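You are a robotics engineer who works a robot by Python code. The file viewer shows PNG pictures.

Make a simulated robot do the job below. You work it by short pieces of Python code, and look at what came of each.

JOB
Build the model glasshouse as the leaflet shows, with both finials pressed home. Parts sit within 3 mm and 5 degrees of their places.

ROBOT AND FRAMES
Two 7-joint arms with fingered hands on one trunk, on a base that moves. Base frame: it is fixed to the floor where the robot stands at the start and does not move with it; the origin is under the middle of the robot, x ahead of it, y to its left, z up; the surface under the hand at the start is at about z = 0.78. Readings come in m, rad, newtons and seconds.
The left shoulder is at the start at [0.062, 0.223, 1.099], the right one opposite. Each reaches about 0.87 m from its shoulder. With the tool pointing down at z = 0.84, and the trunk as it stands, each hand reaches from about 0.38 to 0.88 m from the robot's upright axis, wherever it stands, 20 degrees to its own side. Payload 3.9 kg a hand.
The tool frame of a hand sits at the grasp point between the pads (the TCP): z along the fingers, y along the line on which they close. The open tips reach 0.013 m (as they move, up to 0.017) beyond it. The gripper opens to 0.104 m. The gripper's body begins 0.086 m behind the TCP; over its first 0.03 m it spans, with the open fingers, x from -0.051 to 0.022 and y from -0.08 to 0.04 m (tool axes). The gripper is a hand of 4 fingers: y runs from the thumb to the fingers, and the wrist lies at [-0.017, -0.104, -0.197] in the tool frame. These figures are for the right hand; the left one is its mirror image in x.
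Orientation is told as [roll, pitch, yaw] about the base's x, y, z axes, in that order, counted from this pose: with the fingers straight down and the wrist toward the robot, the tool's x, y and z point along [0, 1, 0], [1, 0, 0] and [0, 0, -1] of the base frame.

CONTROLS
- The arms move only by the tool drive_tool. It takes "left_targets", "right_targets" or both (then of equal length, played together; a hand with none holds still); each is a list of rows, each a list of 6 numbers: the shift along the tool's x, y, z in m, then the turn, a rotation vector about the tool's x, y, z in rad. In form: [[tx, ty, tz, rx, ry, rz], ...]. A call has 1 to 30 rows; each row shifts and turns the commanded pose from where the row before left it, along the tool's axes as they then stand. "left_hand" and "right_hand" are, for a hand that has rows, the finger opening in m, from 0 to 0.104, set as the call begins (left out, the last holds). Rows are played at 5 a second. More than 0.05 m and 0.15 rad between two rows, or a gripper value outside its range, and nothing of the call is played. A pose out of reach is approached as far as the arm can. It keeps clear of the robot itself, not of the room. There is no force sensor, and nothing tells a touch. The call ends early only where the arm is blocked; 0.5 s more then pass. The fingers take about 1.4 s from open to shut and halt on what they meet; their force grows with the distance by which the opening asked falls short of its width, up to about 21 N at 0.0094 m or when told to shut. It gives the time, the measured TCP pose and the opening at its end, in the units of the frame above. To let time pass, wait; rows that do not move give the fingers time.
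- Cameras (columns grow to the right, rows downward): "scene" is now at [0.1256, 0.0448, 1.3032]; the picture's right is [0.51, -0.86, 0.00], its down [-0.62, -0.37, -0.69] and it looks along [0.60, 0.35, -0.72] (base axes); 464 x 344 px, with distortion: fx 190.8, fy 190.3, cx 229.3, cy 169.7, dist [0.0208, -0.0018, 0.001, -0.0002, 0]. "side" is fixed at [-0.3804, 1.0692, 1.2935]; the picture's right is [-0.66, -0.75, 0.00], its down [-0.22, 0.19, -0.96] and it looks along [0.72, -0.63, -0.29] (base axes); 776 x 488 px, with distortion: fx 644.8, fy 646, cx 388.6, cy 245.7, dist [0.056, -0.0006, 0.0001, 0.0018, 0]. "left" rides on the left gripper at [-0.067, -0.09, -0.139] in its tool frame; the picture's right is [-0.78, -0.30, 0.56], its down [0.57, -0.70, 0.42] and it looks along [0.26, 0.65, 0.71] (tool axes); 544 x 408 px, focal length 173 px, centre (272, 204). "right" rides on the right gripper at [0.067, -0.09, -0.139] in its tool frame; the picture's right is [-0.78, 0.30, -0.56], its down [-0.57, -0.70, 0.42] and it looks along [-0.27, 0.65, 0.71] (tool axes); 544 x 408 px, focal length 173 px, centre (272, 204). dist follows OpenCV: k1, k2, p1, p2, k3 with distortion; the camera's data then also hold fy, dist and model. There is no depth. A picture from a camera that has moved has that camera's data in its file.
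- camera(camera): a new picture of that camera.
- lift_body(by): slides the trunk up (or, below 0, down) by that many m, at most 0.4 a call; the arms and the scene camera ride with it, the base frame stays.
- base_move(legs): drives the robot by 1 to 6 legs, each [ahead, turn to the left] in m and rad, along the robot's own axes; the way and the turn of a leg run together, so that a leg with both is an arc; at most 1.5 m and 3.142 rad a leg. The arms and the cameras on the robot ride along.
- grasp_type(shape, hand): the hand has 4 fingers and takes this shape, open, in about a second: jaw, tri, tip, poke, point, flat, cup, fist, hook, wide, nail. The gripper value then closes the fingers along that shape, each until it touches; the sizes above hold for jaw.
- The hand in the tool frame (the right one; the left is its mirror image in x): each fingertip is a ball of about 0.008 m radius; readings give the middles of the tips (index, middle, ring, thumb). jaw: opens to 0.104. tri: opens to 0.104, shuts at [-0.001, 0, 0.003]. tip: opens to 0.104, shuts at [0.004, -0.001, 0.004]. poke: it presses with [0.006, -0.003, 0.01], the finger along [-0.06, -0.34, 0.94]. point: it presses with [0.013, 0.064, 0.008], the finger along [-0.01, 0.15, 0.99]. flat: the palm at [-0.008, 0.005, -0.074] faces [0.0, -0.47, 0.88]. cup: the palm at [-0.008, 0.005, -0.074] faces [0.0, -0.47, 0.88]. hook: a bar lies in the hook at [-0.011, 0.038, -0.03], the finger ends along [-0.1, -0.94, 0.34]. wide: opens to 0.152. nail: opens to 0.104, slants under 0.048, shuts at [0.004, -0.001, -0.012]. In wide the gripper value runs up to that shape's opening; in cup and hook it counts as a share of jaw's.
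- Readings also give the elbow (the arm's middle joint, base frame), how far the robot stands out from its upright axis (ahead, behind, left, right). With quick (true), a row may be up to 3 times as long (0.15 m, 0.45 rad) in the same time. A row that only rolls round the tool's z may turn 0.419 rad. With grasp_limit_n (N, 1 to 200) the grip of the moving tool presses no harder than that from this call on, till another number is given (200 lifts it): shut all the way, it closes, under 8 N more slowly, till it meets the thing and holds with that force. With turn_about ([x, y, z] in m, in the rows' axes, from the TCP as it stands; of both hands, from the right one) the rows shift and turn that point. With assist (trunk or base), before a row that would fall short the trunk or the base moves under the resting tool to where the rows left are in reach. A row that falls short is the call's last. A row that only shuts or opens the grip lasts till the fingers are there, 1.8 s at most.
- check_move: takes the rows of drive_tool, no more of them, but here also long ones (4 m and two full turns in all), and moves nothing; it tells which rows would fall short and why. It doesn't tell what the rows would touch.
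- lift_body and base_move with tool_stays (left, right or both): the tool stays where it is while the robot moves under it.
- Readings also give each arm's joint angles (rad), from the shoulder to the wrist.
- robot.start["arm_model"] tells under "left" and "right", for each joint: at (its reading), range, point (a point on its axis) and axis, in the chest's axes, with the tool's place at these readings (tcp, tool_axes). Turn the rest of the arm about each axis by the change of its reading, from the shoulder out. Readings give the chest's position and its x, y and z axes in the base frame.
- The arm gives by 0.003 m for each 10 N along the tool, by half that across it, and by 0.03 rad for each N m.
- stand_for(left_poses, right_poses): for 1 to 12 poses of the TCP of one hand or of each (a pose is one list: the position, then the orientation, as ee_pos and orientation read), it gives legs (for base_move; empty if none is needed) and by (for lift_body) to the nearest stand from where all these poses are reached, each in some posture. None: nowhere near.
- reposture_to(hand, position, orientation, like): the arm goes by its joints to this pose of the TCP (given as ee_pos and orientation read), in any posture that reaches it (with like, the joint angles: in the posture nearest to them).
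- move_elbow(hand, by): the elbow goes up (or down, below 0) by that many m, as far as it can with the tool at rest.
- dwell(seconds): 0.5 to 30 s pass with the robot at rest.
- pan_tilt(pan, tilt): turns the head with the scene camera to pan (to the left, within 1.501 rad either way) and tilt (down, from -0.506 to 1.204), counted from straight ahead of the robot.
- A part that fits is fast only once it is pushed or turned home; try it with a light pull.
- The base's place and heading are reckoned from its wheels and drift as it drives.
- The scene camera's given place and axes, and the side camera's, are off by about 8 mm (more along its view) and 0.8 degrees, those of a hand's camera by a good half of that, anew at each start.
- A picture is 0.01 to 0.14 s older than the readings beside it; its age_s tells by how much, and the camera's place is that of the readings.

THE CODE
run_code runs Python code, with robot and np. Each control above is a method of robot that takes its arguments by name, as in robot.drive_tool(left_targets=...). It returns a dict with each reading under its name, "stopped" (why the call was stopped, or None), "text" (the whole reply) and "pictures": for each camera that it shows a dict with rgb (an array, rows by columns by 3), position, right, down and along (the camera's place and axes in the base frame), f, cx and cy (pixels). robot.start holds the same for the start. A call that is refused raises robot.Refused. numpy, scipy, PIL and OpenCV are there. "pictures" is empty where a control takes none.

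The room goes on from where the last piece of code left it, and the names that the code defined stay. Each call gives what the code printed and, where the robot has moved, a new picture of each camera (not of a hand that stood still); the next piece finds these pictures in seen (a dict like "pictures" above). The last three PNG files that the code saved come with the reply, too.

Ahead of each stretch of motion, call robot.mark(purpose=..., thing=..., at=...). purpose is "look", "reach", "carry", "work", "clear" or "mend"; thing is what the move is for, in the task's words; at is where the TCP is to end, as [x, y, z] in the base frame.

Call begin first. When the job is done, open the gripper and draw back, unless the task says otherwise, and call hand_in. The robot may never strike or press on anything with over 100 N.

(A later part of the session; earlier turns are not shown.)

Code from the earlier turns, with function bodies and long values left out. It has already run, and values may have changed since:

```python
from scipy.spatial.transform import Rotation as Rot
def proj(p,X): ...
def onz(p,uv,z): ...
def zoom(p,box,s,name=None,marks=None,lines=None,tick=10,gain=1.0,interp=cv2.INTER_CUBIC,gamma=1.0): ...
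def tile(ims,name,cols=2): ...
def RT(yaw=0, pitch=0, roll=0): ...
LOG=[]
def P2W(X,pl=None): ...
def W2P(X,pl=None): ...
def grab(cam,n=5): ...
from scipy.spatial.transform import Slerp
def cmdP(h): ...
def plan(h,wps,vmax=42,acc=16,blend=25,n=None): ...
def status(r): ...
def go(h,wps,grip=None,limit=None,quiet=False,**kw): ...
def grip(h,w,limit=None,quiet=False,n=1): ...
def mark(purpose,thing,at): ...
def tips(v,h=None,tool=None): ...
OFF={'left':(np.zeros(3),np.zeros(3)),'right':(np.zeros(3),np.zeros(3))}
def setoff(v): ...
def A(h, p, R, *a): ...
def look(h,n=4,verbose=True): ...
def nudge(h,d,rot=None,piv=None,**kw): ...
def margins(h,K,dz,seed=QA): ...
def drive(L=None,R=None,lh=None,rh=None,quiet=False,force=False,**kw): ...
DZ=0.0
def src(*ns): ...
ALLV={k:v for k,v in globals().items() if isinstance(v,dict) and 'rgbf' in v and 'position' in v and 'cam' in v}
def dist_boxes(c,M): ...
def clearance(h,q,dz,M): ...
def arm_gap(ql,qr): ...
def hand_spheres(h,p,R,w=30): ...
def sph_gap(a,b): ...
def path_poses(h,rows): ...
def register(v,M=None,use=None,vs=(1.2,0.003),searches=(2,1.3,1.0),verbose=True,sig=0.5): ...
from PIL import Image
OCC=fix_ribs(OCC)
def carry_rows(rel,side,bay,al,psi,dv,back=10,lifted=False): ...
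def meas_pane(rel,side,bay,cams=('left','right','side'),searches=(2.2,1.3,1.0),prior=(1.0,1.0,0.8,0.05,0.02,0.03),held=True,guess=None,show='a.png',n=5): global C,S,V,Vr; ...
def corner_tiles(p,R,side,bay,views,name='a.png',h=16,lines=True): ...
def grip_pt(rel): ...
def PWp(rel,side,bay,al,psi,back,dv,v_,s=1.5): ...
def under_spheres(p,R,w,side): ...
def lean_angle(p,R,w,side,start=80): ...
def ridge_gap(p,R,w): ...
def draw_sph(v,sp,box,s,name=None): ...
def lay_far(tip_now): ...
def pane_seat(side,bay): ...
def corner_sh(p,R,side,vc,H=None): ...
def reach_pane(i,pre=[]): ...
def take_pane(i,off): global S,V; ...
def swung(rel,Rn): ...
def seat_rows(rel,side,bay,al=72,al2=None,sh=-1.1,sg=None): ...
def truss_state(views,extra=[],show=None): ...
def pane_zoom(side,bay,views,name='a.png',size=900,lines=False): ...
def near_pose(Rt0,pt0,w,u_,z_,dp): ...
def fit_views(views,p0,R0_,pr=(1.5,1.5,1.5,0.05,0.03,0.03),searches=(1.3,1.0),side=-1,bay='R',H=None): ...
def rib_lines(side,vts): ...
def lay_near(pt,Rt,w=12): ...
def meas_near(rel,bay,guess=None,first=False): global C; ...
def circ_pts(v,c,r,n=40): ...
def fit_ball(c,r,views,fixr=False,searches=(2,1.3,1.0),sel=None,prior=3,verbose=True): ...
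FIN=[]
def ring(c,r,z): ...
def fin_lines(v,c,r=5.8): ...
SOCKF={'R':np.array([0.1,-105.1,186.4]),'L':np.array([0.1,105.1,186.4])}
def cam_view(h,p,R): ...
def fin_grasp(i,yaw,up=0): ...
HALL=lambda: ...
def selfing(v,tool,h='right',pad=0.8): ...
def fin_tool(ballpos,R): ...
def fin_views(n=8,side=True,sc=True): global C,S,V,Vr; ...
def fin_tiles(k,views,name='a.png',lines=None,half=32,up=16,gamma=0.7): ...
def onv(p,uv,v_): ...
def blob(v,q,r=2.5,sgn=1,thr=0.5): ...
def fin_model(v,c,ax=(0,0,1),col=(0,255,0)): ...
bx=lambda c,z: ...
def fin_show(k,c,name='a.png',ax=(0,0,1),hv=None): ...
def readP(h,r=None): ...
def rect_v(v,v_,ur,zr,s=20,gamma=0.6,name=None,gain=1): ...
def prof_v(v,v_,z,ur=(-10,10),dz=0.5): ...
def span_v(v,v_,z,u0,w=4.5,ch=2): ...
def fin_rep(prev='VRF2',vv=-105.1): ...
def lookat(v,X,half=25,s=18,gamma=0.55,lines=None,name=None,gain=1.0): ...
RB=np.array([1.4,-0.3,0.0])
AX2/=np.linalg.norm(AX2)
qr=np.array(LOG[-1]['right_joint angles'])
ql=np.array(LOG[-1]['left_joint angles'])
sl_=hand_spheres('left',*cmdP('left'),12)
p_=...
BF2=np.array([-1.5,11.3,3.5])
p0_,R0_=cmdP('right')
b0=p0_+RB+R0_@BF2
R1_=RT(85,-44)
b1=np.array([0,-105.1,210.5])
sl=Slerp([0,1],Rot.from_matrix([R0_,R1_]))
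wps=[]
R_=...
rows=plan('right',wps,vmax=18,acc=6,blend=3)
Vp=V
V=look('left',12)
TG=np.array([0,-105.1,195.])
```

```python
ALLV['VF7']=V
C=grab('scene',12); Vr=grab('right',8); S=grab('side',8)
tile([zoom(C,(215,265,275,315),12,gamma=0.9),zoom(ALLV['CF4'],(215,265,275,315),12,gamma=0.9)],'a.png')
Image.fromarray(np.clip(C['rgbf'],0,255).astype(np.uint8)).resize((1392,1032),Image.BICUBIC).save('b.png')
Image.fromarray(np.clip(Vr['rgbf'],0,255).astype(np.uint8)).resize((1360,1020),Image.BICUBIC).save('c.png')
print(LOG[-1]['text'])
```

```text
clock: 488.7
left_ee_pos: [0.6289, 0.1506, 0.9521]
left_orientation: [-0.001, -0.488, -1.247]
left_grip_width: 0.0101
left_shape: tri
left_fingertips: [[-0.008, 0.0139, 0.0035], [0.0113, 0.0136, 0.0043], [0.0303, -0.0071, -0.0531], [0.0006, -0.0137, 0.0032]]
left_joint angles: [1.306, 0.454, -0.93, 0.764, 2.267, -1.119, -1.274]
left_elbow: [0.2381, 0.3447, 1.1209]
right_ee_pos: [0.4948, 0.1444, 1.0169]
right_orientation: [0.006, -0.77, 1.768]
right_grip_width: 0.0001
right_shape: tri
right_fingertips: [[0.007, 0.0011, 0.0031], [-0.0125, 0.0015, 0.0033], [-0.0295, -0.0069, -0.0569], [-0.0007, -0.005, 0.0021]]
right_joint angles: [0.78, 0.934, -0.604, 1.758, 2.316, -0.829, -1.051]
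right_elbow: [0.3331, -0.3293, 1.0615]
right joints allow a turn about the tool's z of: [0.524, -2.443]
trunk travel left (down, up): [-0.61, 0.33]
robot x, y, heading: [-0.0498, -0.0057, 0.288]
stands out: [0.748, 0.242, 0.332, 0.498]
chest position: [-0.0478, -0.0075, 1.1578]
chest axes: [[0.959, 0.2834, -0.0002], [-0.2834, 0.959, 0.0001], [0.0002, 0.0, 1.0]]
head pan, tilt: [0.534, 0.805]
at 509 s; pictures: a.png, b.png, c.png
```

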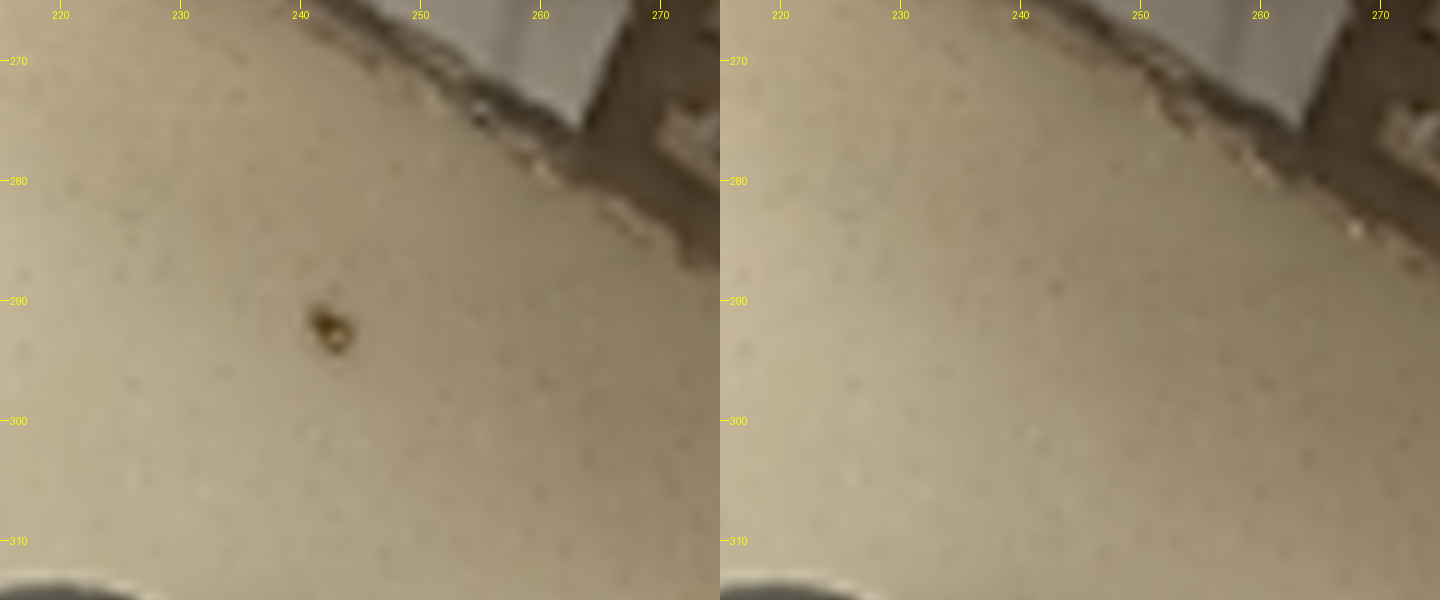

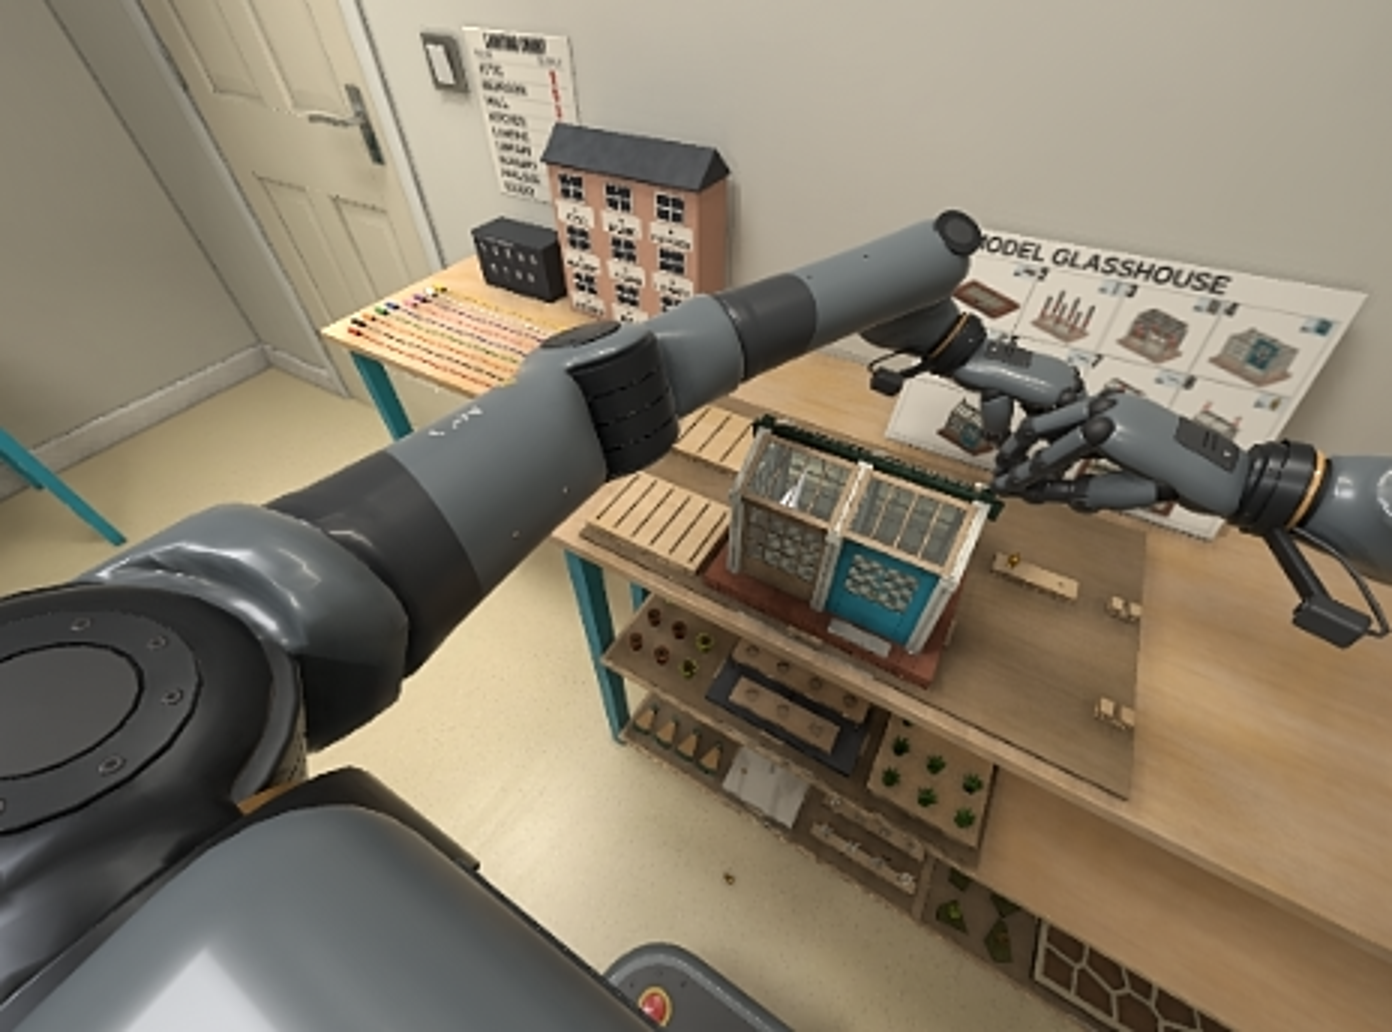

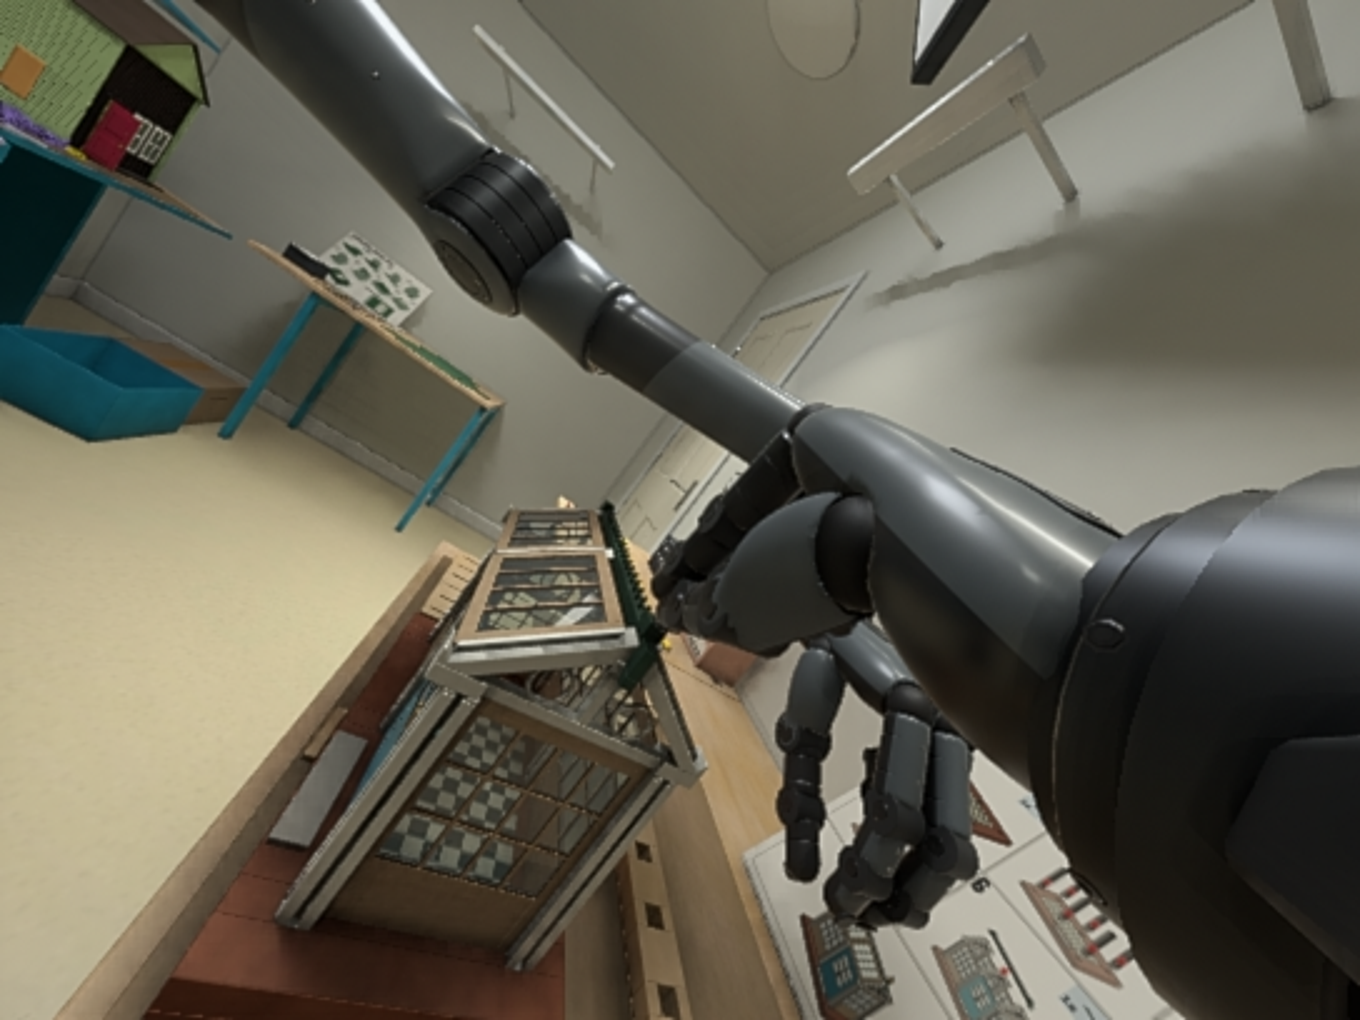

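```python
C=grab('scene',6); qf=blob(C,(242.5,292.5),3,-1); print(qf,C['position'])
ZF=W2P(np.array([400,100,6.]))[2]; print('floor z in plate frame',ZF-6); Xf=onz(C,[qf],ZF)[0]; print(Xf,P2W(Xf))
qr=np.array(LOG[-1]['right_joint angles']); ql=np.array(LOG[-1]['left_joint angles'])
for yaw in (-30,-15,0,15,30,45,60,75):
    R_=RT(yaw); m,Q=margins('right',{0:(FIN[0]+[0,0,4],R_),1:(SOCKF['R']+[0,0,14],R_),2:(SOCKF['L']+[0,0,14],R_)},DZ,qr); print(yaw,np.round(m,2),np.round(Q[1],2),clearance('right',Q[0],DZ,HALL()))
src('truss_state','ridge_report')
```

```text
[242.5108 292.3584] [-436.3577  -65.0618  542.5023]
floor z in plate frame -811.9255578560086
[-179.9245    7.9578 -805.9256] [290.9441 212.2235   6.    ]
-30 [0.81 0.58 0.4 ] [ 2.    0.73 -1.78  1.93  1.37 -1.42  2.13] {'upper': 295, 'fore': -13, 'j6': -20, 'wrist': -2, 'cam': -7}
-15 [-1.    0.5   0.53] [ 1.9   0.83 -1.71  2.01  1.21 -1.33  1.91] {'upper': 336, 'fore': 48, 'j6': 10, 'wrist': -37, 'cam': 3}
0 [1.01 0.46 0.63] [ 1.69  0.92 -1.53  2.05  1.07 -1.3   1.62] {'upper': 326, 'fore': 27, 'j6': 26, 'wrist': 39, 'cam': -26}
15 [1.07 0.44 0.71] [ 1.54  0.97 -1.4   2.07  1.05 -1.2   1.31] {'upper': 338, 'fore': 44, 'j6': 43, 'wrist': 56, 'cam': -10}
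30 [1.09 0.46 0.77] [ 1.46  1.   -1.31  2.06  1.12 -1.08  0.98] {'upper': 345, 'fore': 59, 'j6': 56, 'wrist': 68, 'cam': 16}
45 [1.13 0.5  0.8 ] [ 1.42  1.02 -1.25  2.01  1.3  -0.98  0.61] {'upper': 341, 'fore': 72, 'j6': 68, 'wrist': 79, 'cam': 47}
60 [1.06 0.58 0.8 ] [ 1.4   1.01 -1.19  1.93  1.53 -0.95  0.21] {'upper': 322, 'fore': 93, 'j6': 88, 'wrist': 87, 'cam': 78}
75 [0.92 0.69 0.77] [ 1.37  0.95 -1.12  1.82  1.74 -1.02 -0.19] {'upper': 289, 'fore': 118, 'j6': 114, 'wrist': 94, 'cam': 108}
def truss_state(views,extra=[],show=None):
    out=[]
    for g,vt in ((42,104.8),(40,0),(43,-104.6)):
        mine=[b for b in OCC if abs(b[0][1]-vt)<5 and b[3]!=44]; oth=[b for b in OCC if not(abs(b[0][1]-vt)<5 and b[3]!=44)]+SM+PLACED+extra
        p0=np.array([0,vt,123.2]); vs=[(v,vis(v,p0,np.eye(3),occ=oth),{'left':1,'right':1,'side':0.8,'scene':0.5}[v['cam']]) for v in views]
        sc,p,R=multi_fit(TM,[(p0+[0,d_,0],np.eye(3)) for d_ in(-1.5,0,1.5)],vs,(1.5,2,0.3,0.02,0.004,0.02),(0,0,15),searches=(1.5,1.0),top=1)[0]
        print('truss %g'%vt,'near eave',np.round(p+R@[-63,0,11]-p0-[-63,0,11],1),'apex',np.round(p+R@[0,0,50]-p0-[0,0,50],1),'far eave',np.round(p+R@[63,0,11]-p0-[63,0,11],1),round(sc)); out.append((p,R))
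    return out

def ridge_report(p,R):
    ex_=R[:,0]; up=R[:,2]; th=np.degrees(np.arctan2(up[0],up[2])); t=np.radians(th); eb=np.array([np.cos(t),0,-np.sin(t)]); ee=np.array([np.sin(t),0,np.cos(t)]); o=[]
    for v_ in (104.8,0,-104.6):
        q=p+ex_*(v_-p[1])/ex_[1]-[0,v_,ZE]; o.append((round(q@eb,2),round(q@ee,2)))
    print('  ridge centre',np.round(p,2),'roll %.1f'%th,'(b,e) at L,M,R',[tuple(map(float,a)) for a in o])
at 513 s; pictures: none, as the robot has not moved
```

```python
FLOORF=P2W(Xf)
wl=[((150,10,152),RT(-74,-26)),((132,95,156),RT(-62,-25))]
wr=[((2,-140,232),RT(80,-36)),((55,-215,215),RT(66,-12)),((118,-190,130),RT(57)),((122,-177,75),RT(57))]
rl=plan('left',wl,vmax=36,acc=14,blend=50); rr=plan('right',wr,vmax=26,acc=8,blend=35)
print(len(rl),len(rr))
pl=path_poses('left',rl+[[0]*6]*(len(rr)-len(rl))); pr=path_poses('right',rr)
for (a,Ra),(b,Rb_) in zip(pl,pr):
    s1=hand_spheres('left',a,Ra,12); s2=hand_spheres('right',b,Rb_,0)
    print(np.round(b),round(min(dist_boxes(c,HALL())-r_ for c,r_ in s1)),round(min(dist_boxes(c,HALL())-r_ for c,r_ in s2)),round(sph_gap(s1,s2)),end=' | ')
print(robot.check_move(left_targets=rl+[[0.]*6]*(len(rr)-len(rl)),right_targets=rr)['text'])
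sp=hand_spheres('right',np.array([122,-177,75.]),RT(57),104); print('open gap',min(dist_boxes(c,HALL())-r_ for c,r_ in sp))
```

```text
10 18
[  -3. -117.  207.] 38 9 73 | [  -2. -122.  213.] 38 17 78 | [   0. -131.  222.] 38 30 92 | [   5. -143.  229.] 38 43 114 | [  13. -155.  229.] 37 48 136 | [  21. -168.  226.] 42 54 162 | [  30. -180.  223.] 52 62 191 | [  39. -192.  220.] 47 72 220 | [  48. -201.  215.] 45 80 236 | [  58. -207.  207.] 45 87 239 | [  74. -207.  189.] 45 87 231 | [  89. -202.  170.] 45 73 220 | [ 103. -196.  150.] 45 65 210 | [ 114. -190.  129.] 45 64 203 | [ 120. -184.  107.] 45 62 199 | [ 121. -180.   89.] 45 61 197 | [ 122. -178.   79.] 45 59 196 | [ 122. -177.   75.] 45 58 195 | every row is in reach
left fingertips at the last pose, as now bent (base frame): [[0.569, 0.369, 0.969], [0.582, 0.382, 0.969], [0.565, 0.427, 1.013], [0.556, 0.393, 0.958]]
right fingertips at the last pose, as now bent (base frame): [[0.627, 0.125, 0.883], [0.645, 0.122, 0.883], [0.66, 0.106, 0.941], [0.632, 0.115, 0.883]]
open gap 58.34235191945395
at 515 s; pictures: scene, side
```

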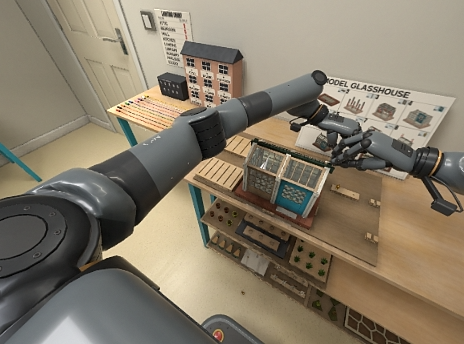

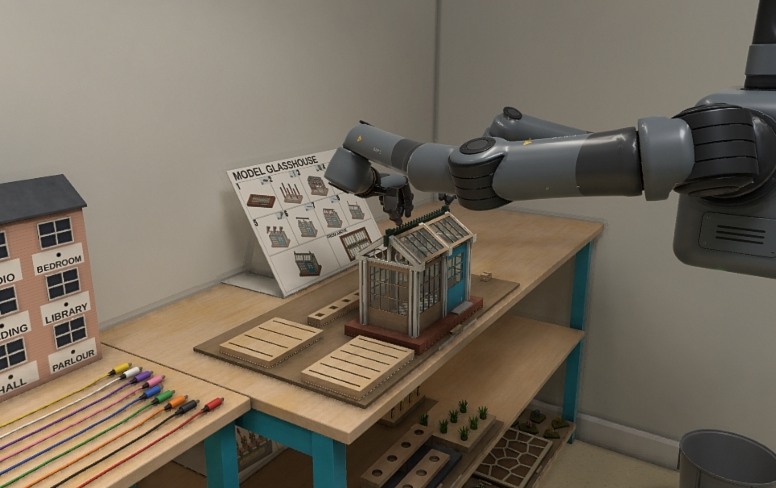

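```python
mark('reach','finial',(122,-177,75))
drive(L=rl,R=rr)
r=robot.grasp_type(shape='tip',hand='right'); status(r); print(r['right_fingertips'],r['right_grip_width'])
Vr=look('right',8); register(Vr,HALL()); setoff(Vr)
q=proj(Vr,FIN[0])[0]; zoom(Vr,(q[0]-30,q[1]-30,q[0]+30,q[1]+30),14,'a.png',gamma=0.7,lines=fin_model(Vr,FIN[0]))
```

```text
t 520.3 stopped None chest z 1.1542
  left cmd [132.  95. 156.] read-cmd [-1.9 -0.1  0.2] mrad [ 1.  5. -1.] grip 0.0101 q [ 1.09  1.13 -0.96  1.32  2.33 -0.84 -1.02]
  right cmd [ 122. -177.   75.] read-cmd [ 1.4 -0.3 -2.4] mrad [1. 5. 6.] grip 0.0001 q [ 1.24  0.78 -1.2   1.34  1.61 -0.86 -0.27]
t 521.5 stopped None chest z 1.1543
  left cmd [132.  95. 156.] read-cmd [-1.9 -0.1  0.3] mrad [ 1.  5. -1.] grip 0.0101 q [ 1.09  1.13 -0.96  1.32  2.33 -0.84 -1.02]
  right cmd [ 122. -177.   75.] read-cmd [ 1.4 -0.5 -1.9] mrad [-0.  4.  6.] grip 0.093 q [ 1.24  0.78 -1.2   1.34  1.61 -0.86 -0.27]
[[0.0117, 0.0524, 0.005], [-0.0114, -0.0056, -0.0427], [-0.0294, -0.0073, -0.0543], [0.0003, -0.0547, 0.003]] 0.093
right n 45 rms 0.18 dv [-0.5 -2.3 -0.5 -1.   1.9  1.6]
right tool [ 123.89 -176.36   74.21] off [ 1.89  0.64 -0.79] [0.8 2.7 2.4]
reg right 539 med 0.28 bias 0.05 dv [ 0.  -2.7 -0.1 -1.6 -0.5 -0.2]
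right tool [ 124.18 -175.9    74.14] off [ 2.18  1.1  -0.86] [-0.9  4.2  4.4]
at 525 s; pictures: scene, right, left, side, a.png
```

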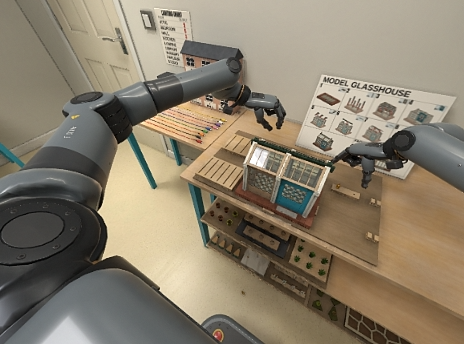

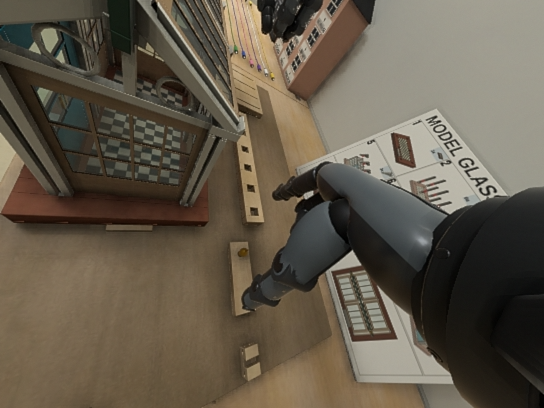

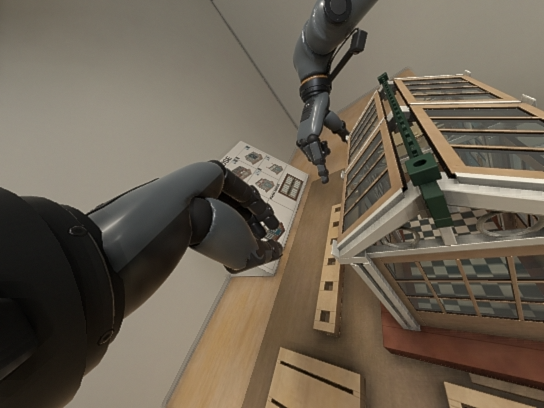

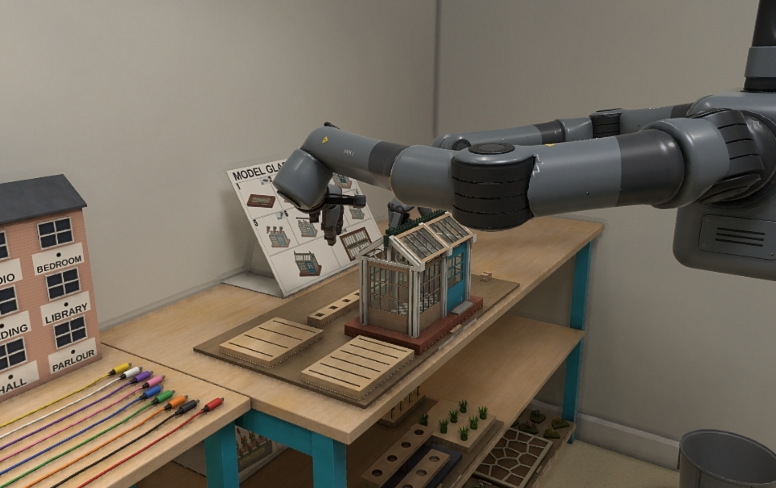

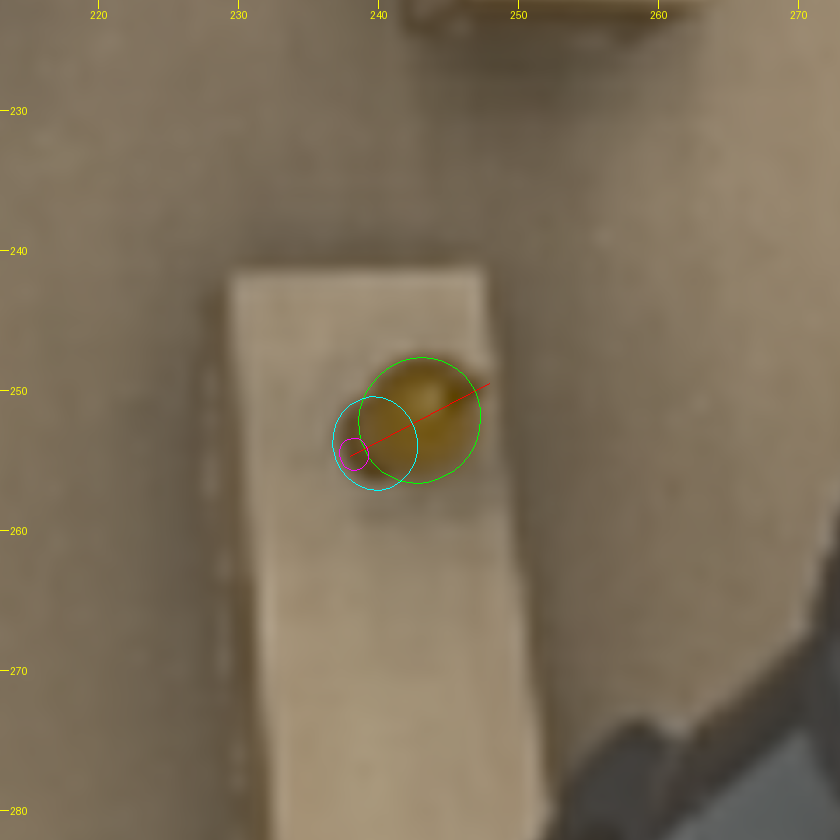

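```python
BT=np.array([3.9,-0.4,3.8])
OFF['right']=(np.array([0.8,0.9,0.5]),np.zeros(3))
R_=RT(57); pg=FIN[0]-R_@BT; print(pg)
mark('reach','finial',pg)
go('right',[A('right',pg+[0,0,30],R_,12),A('right',pg,R_,7)],grip=22,vmax=12,acc=4,blend=10)
Vr=look('right',8); register(Vr,HALL()); setoff(Vr)
tp=tips(Vr); print(Vr['read']['right_fingertips'],Vr['read']['right_grip_width']); print(np.round(tp,1),(tp[0]+tp[3])/2)
sph=lambda v,c,r,col=(255,255,0):(np.r_[circ_pts(v,c,r)[0],circ_pts(v,c,r)[0][:1]],col)
q=proj(Vr,FIN[0])[0]; b=(q[0]-30,q[1]-30,q[0]+30,q[1]+30)
tile([zoom(Vr,b,12,gamma=0.6),zoom(Vr,b,12,gamma=0.6,lines=fin_model(Vr,FIN[0])+[sph(Vr,tp[0],6),sph(Vr,tp[3],6),np.array([tp[0],tp[3]])])],'a.png')
```

```text
[ 128.3253 -176.5043    3.4141]
t 529.1 stopped None chest z 1.1543
  left cmd [132.  95. 156.] read-cmd [-1.8 -0.1  0.3] mrad [ 1.  5. -1.] grip 0.0101 q [ 1.09  1.13 -0.96  1.32  2.33 -0.84 -1.02]
  right cmd [ 127.5 -177.4    2.9] read-cmd [ 1.1 -0.5 -2.6] mrad [-0.  4.  6.] grip 0.023 q [ 1.15  0.67 -1.22  1.2   1.58 -0.78 -0.37]
right n 63 rms 0.17 dv [-0.3 -2.3 -0.5  0.1  2.8  1.4]
right tool [ 127.83 -176.17    2.46] off [ 0.3   1.23 -0.45] [1.1 1.6 2.2]
reg right 199 med 0.13 bias 0.01 dv [-0.8 -2.   0.1  1.5  2.3  3.6]
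right tool [ 127.69 -175.92    1.68] off [ 0.16  1.48 -1.23] [3.4 2.7 1.6]
[[0.0086, 0.0184, 0.0039], [-0.0117, -0.0024, -0.0444], [-0.0294, -0.0073, -0.0543], [-0.0006, -0.0197, 0.0023]] 0.023
[[ 130.5 -155.8   -2.2]
 [ 136.3 -184.4   46. ]
 [ 148.5 -198.2   55.8]
 [ 117.5 -192.8   -0.6]] [ 123.9659 -174.2861   -1.4039]
at 529 s; pictures: scene, right, side, a.png
```

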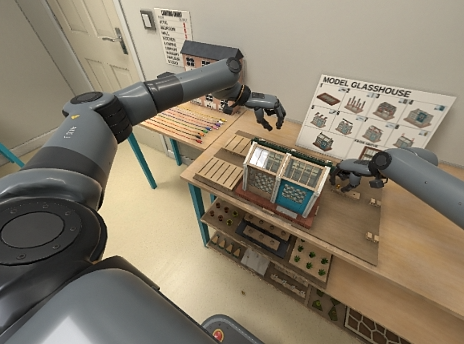

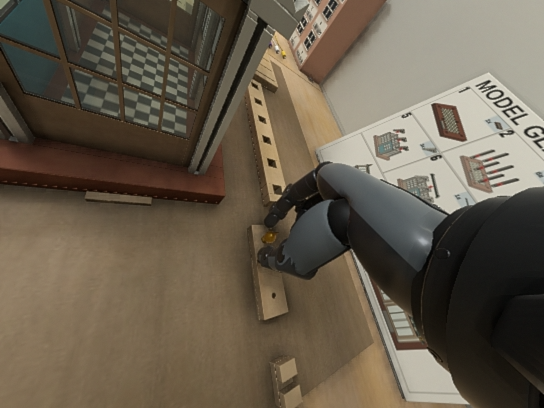

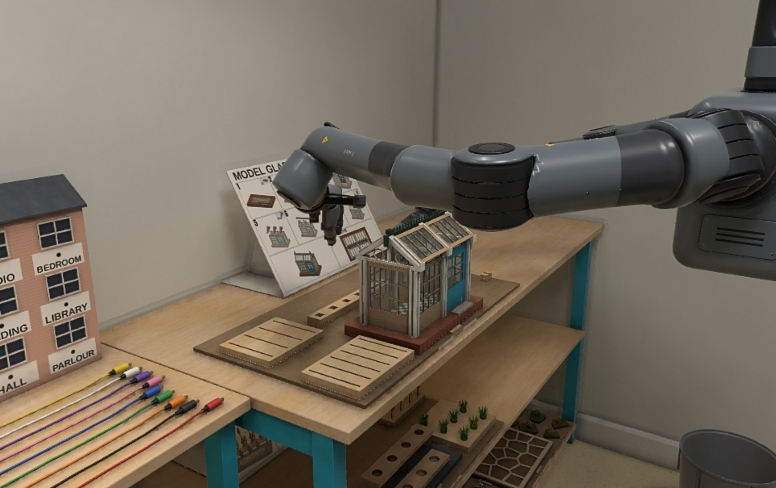

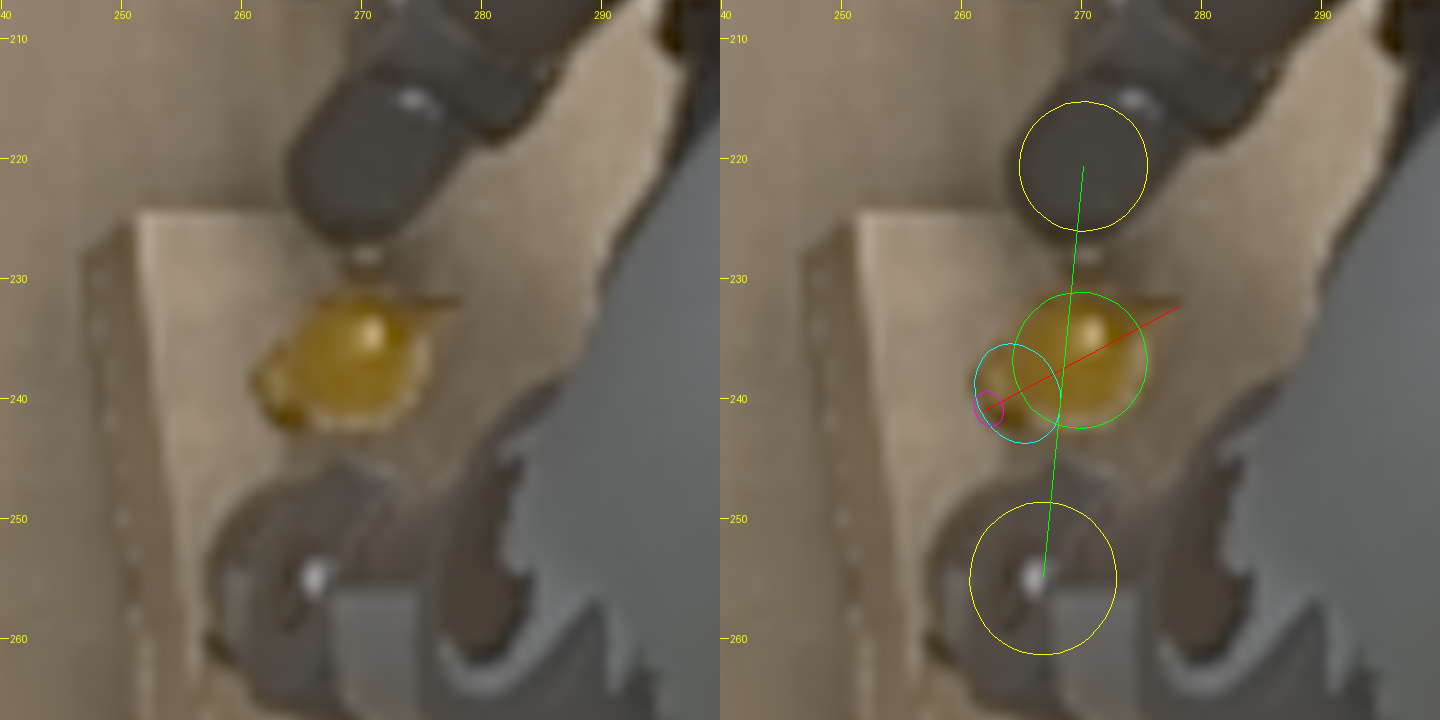

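```python
ALLV['VG7']=Vr
nudge('right',[0.9,-0.4,1.3],vmax=2,acc=2)
Vr=look('right',8); register(Vr,HALL()); setoff(Vr)
tp=tips(Vr); print((tp[0]+tp[3])/2)
def pinch_show(c,name='a.png',ax=(0,0,1)):
    tp=tips(Vr); q=proj(Vr,c)[0]; b=(q[0]-30,q[1]-30,q[0]+30,q[1]+30)
    tile([zoom(Vr,b,12,gamma=0.6),zoom(Vr,b,12,gamma=0.6,lines=fin_model(Vr,c,ax)+[sph(Vr,tp[0],7),sph(Vr,tp[3],7),np.array([tp[0],tp[3]])])],name)
pinch_show(FIN[0])
e_=(tp[0]+tp[3])/2-FIN[0]; d_=(tp[0]-tp[3])/np.linalg.norm(tp[0]-tp[3]); e_-=d_*(e_@d_); print('off line',e_)
if np.linalg.norm(e_)<1.0:
    grip('right',0,5); Vr=look('right',8); register(Vr,HALL()); print(Vr['read']['right_fingertips'],Vr['read']['right_grip_width'],np.round(tips(Vr),1)); pinch_show(FIN[0],'b.png')
```

```text
t 529.6 stopped None chest z 1.1543
  left cmd [132.  95. 156.] read-cmd [-1.9 -0.1  0.2] mrad [ 1.  5. -1.] grip 0.0101 q [ 1.09  1.13 -0.96  1.32  2.33 -0.84 -1.02]
  right cmd [ 128.4 -177.8    4.2] read-cmd [-0.1  1.4 -0.2] mrad [-0.  4.  4.] grip 0.023 q [ 1.15  0.67 -1.21  1.2   1.58 -0.78 -0.37]
right n 54 rms 0.11 dv [-0.8 -1.2 -0.5  0.5  2.1  0. ]
right tool [ 128.69 -176.08    4.34] off [0.26 1.72 0.13] [0.7 1.8 1.9]
reg right 205 med 0.13 bias 0.01 dv [-1.3 -1.   0.1  1.6  2.   2. ]
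right tool [ 128.51 -175.78    3.6 ] off [ 0.09  2.02 -0.61] [2.7 2.5 1.2]
[ 124.7929 -174.1454    0.5159]
off line [-0.2052  0.1103  0.9209]
t 531.1 stopped None chest z 1.1543
  left cmd [132.  95. 156.] read-cmd [-2.  -0.1  0.4] mrad [ 1.  5. -1.] grip 0.0101 q [ 1.09  1.13 -0.96  1.32  2.33 -0.84 -1.02]
  right cmd [ 128.4 -177.8    4.2] read-cmd [-0.3  1.7 -0. ] mrad [-0.  4.  6.] grip 0.0059 q [ 1.15  0.67 -1.21  1.2   1.58 -0.78 -0.37]
right n 54 rms 0.11 dv [-0.9 -1.3 -0.5  0.1  3.1  0.8]
right tool [ 128.45 -175.72    4.58] off [0.02 2.09 0.36] [1.  1.2 2.2]
reg right 206 med 0.12 bias 0.01 dv [-1.3 -1.   0.1  1.5  2.7  2.7]
[[0.0082, 0.009, 0.0047], [-0.0108, -0.0029, -0.0502], [-0.0303, -0.0076, -0.0585], [-0.0008, -0.0124, 0.0032]] 0.0059 [[ 126.3 -163.4   -0.8]
 [ 135.9 -183.9   54. ]
 [ 149.8 -198.4   62.2]
 [ 122.3 -186.3    0.6]]
at 531 s; pictures: scene, right, side, a.png, b.png
```

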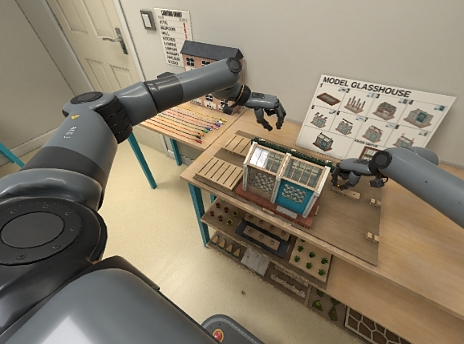

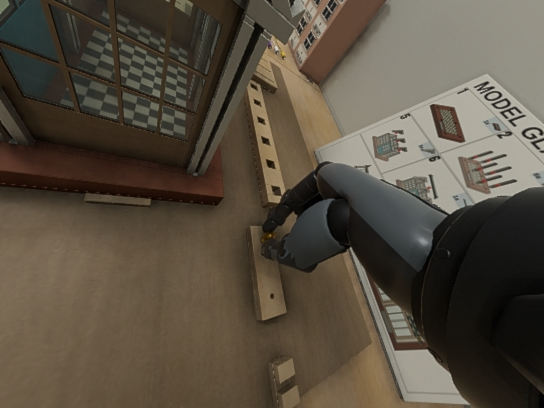

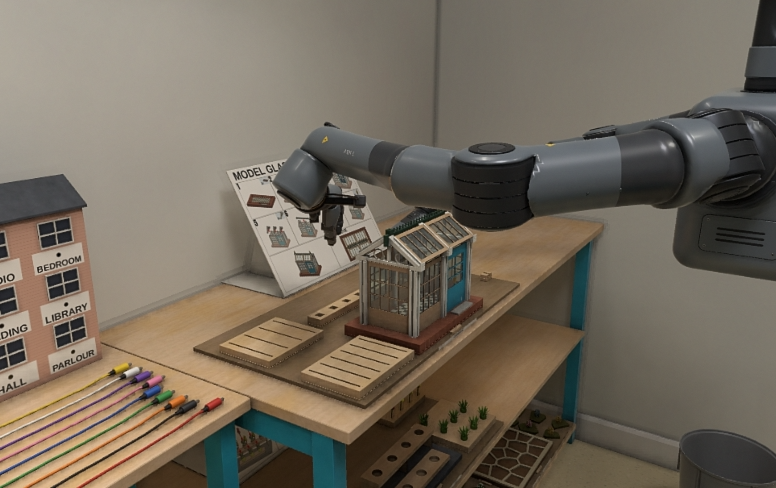

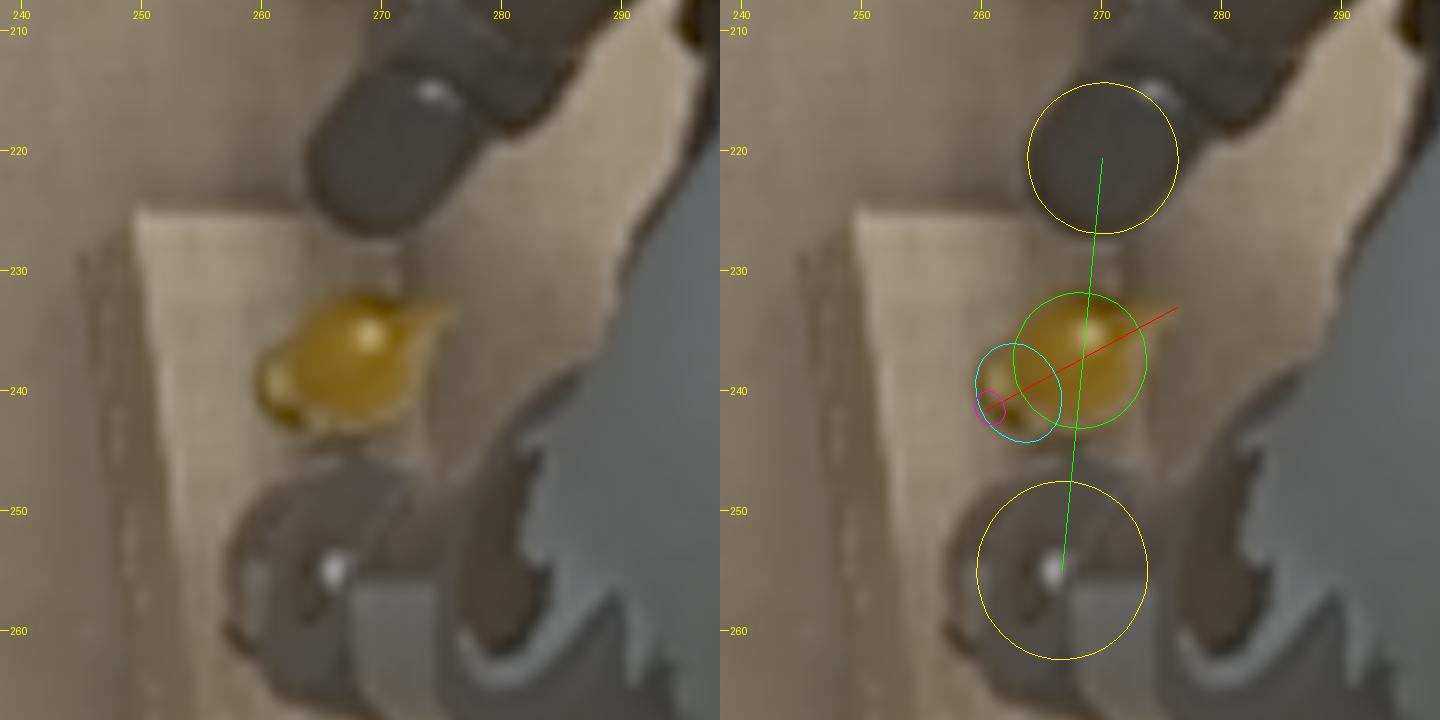

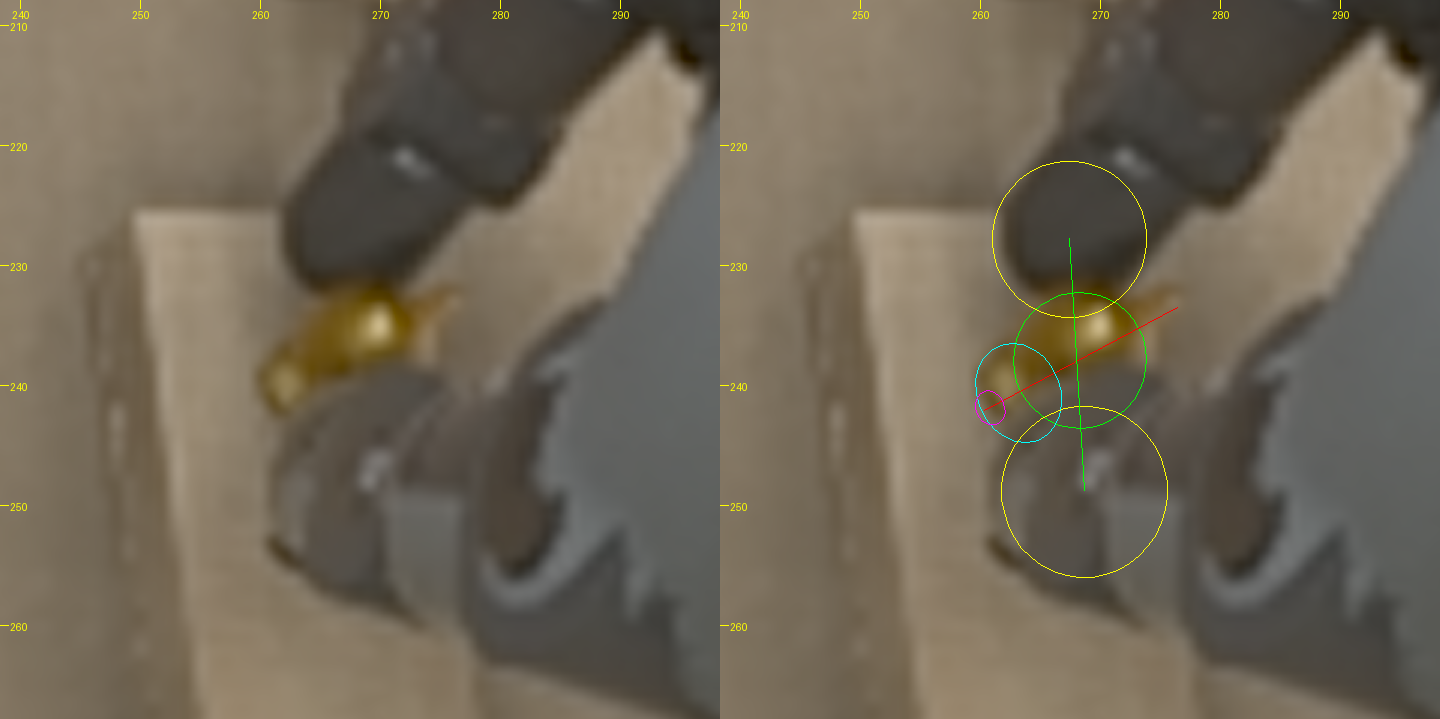

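```python
ALLV['VG8']=Vr
p_,R_=cmdP('right')
mark('carry','finial',(0,-105,228))
go('right',[(p_+[0,0,9],R_,4),(p_+[0,0,28],R_,8)],vmax=8,acc=3,blend=2)
Vr=look('right',8); print(Vr['read']['right_fingertips'],Vr['read']['right_grip_width'])
def hl(v,q=(269.6,235)):
    g=v['rgbf']; y=g[...,0]+g[...,1]-0.5*g[...,2]; x0,y0=int(q[0]),int(q[1]); s=y[y0-4:y0+5,x0-4:x0+5]; i,j=np.unravel_index(s.argmax(),s.shape); return blob(v,(x0-4+j,y0-4+i),2.2)
print(hl(Vr),hl(ALLV['VG8']))
b=(250,218,290,258); tile([zoom(ALLV['VG8'],b,16,gamma=0.6,tick=5),zoom(Vr,b,16,gamma=0.6,tick=5)],'a.png')
qr=np.array(LOG[-1]['right_joint angles']); qln=np.array(ALLV['VF6']['read']['left_joint angles'])
for yaw in (0,-10,-20,-30):
    R_=RT(yaw); m,Q=margins('right',{0:(SOCKF['R']+[0,0,14],R_)},DZ,np.array([1.69,0.92,-1.53,2.05,1.07,-1.3,1.62])); 
    print(yaw,m,np.round(Q[0],2),arm_gap(qln,Q[0]),sph_gap(hand_spheres('right',SOCKF['R']+[0,-4,14],R_,10),hand_spheres('left',np.array([128.4,-147.1,140]),RT(-88,-28),12)))
```

```text
t 533.2 stopped None chest z 1.1553
  left cmd [132.  95. 156.] read-cmd [-1.9 -0.1  0.2] mrad [ 1.  5. -1.] grip 0.0101 q [ 1.09  1.13 -0.96  1.32  2.33 -0.84 -1.02]
  right cmd [ 128.4 -177.8   32.2] read-cmd [ 1.  -0.3 -0.2] mrad [-0.  4.  6.] grip 0.0063 q [ 1.19  0.71 -1.21  1.25  1.6  -0.81 -0.34]
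right n 61 rms 0.14 dv [-1.3 -1.9  0.2 -0.4  3.2  1.5]
right tool [ 129.18 -177.02   32.55] off [0.75 0.78 0.34] [1.3 1.5 2.1]
[[0.0084, 0.0101, 0.0036], [-0.0113, -0.003, -0.0554], [-0.0298, -0.0056, -0.0612], [-0.0003, -0.0122, 0.0029]] 0.0063
[269.6554 235.0352] [269.7244 235.0981]
0 [0.4576] [ 1.7   0.92 -1.55  2.06  1.08 -1.28  1.62] (np.float64(81.33001192756343), 'fore', 'cam') 59.730440033990774
-10 [0.485] [ 1.8   0.87 -1.63  2.03  1.15 -1.34  1.81] (np.float64(61.60400179911882), 'fore', 'cam') 60.07271709469923
-20 [0.5265] [ 1.89  0.8  -1.7   1.99  1.24 -1.39  1.97] (np.float64(43.77902316882661), 'fore', 'cam') 62.10304669597977
-30 [0.5721] [ 1.98  0.73 -1.76  1.93  1.35 -1.44  2.12] (np.float64(27.849143720411668), 'fore', 'cam') 61.31301769156127
at 533 s; pictures: scene, right, side, a.png
```

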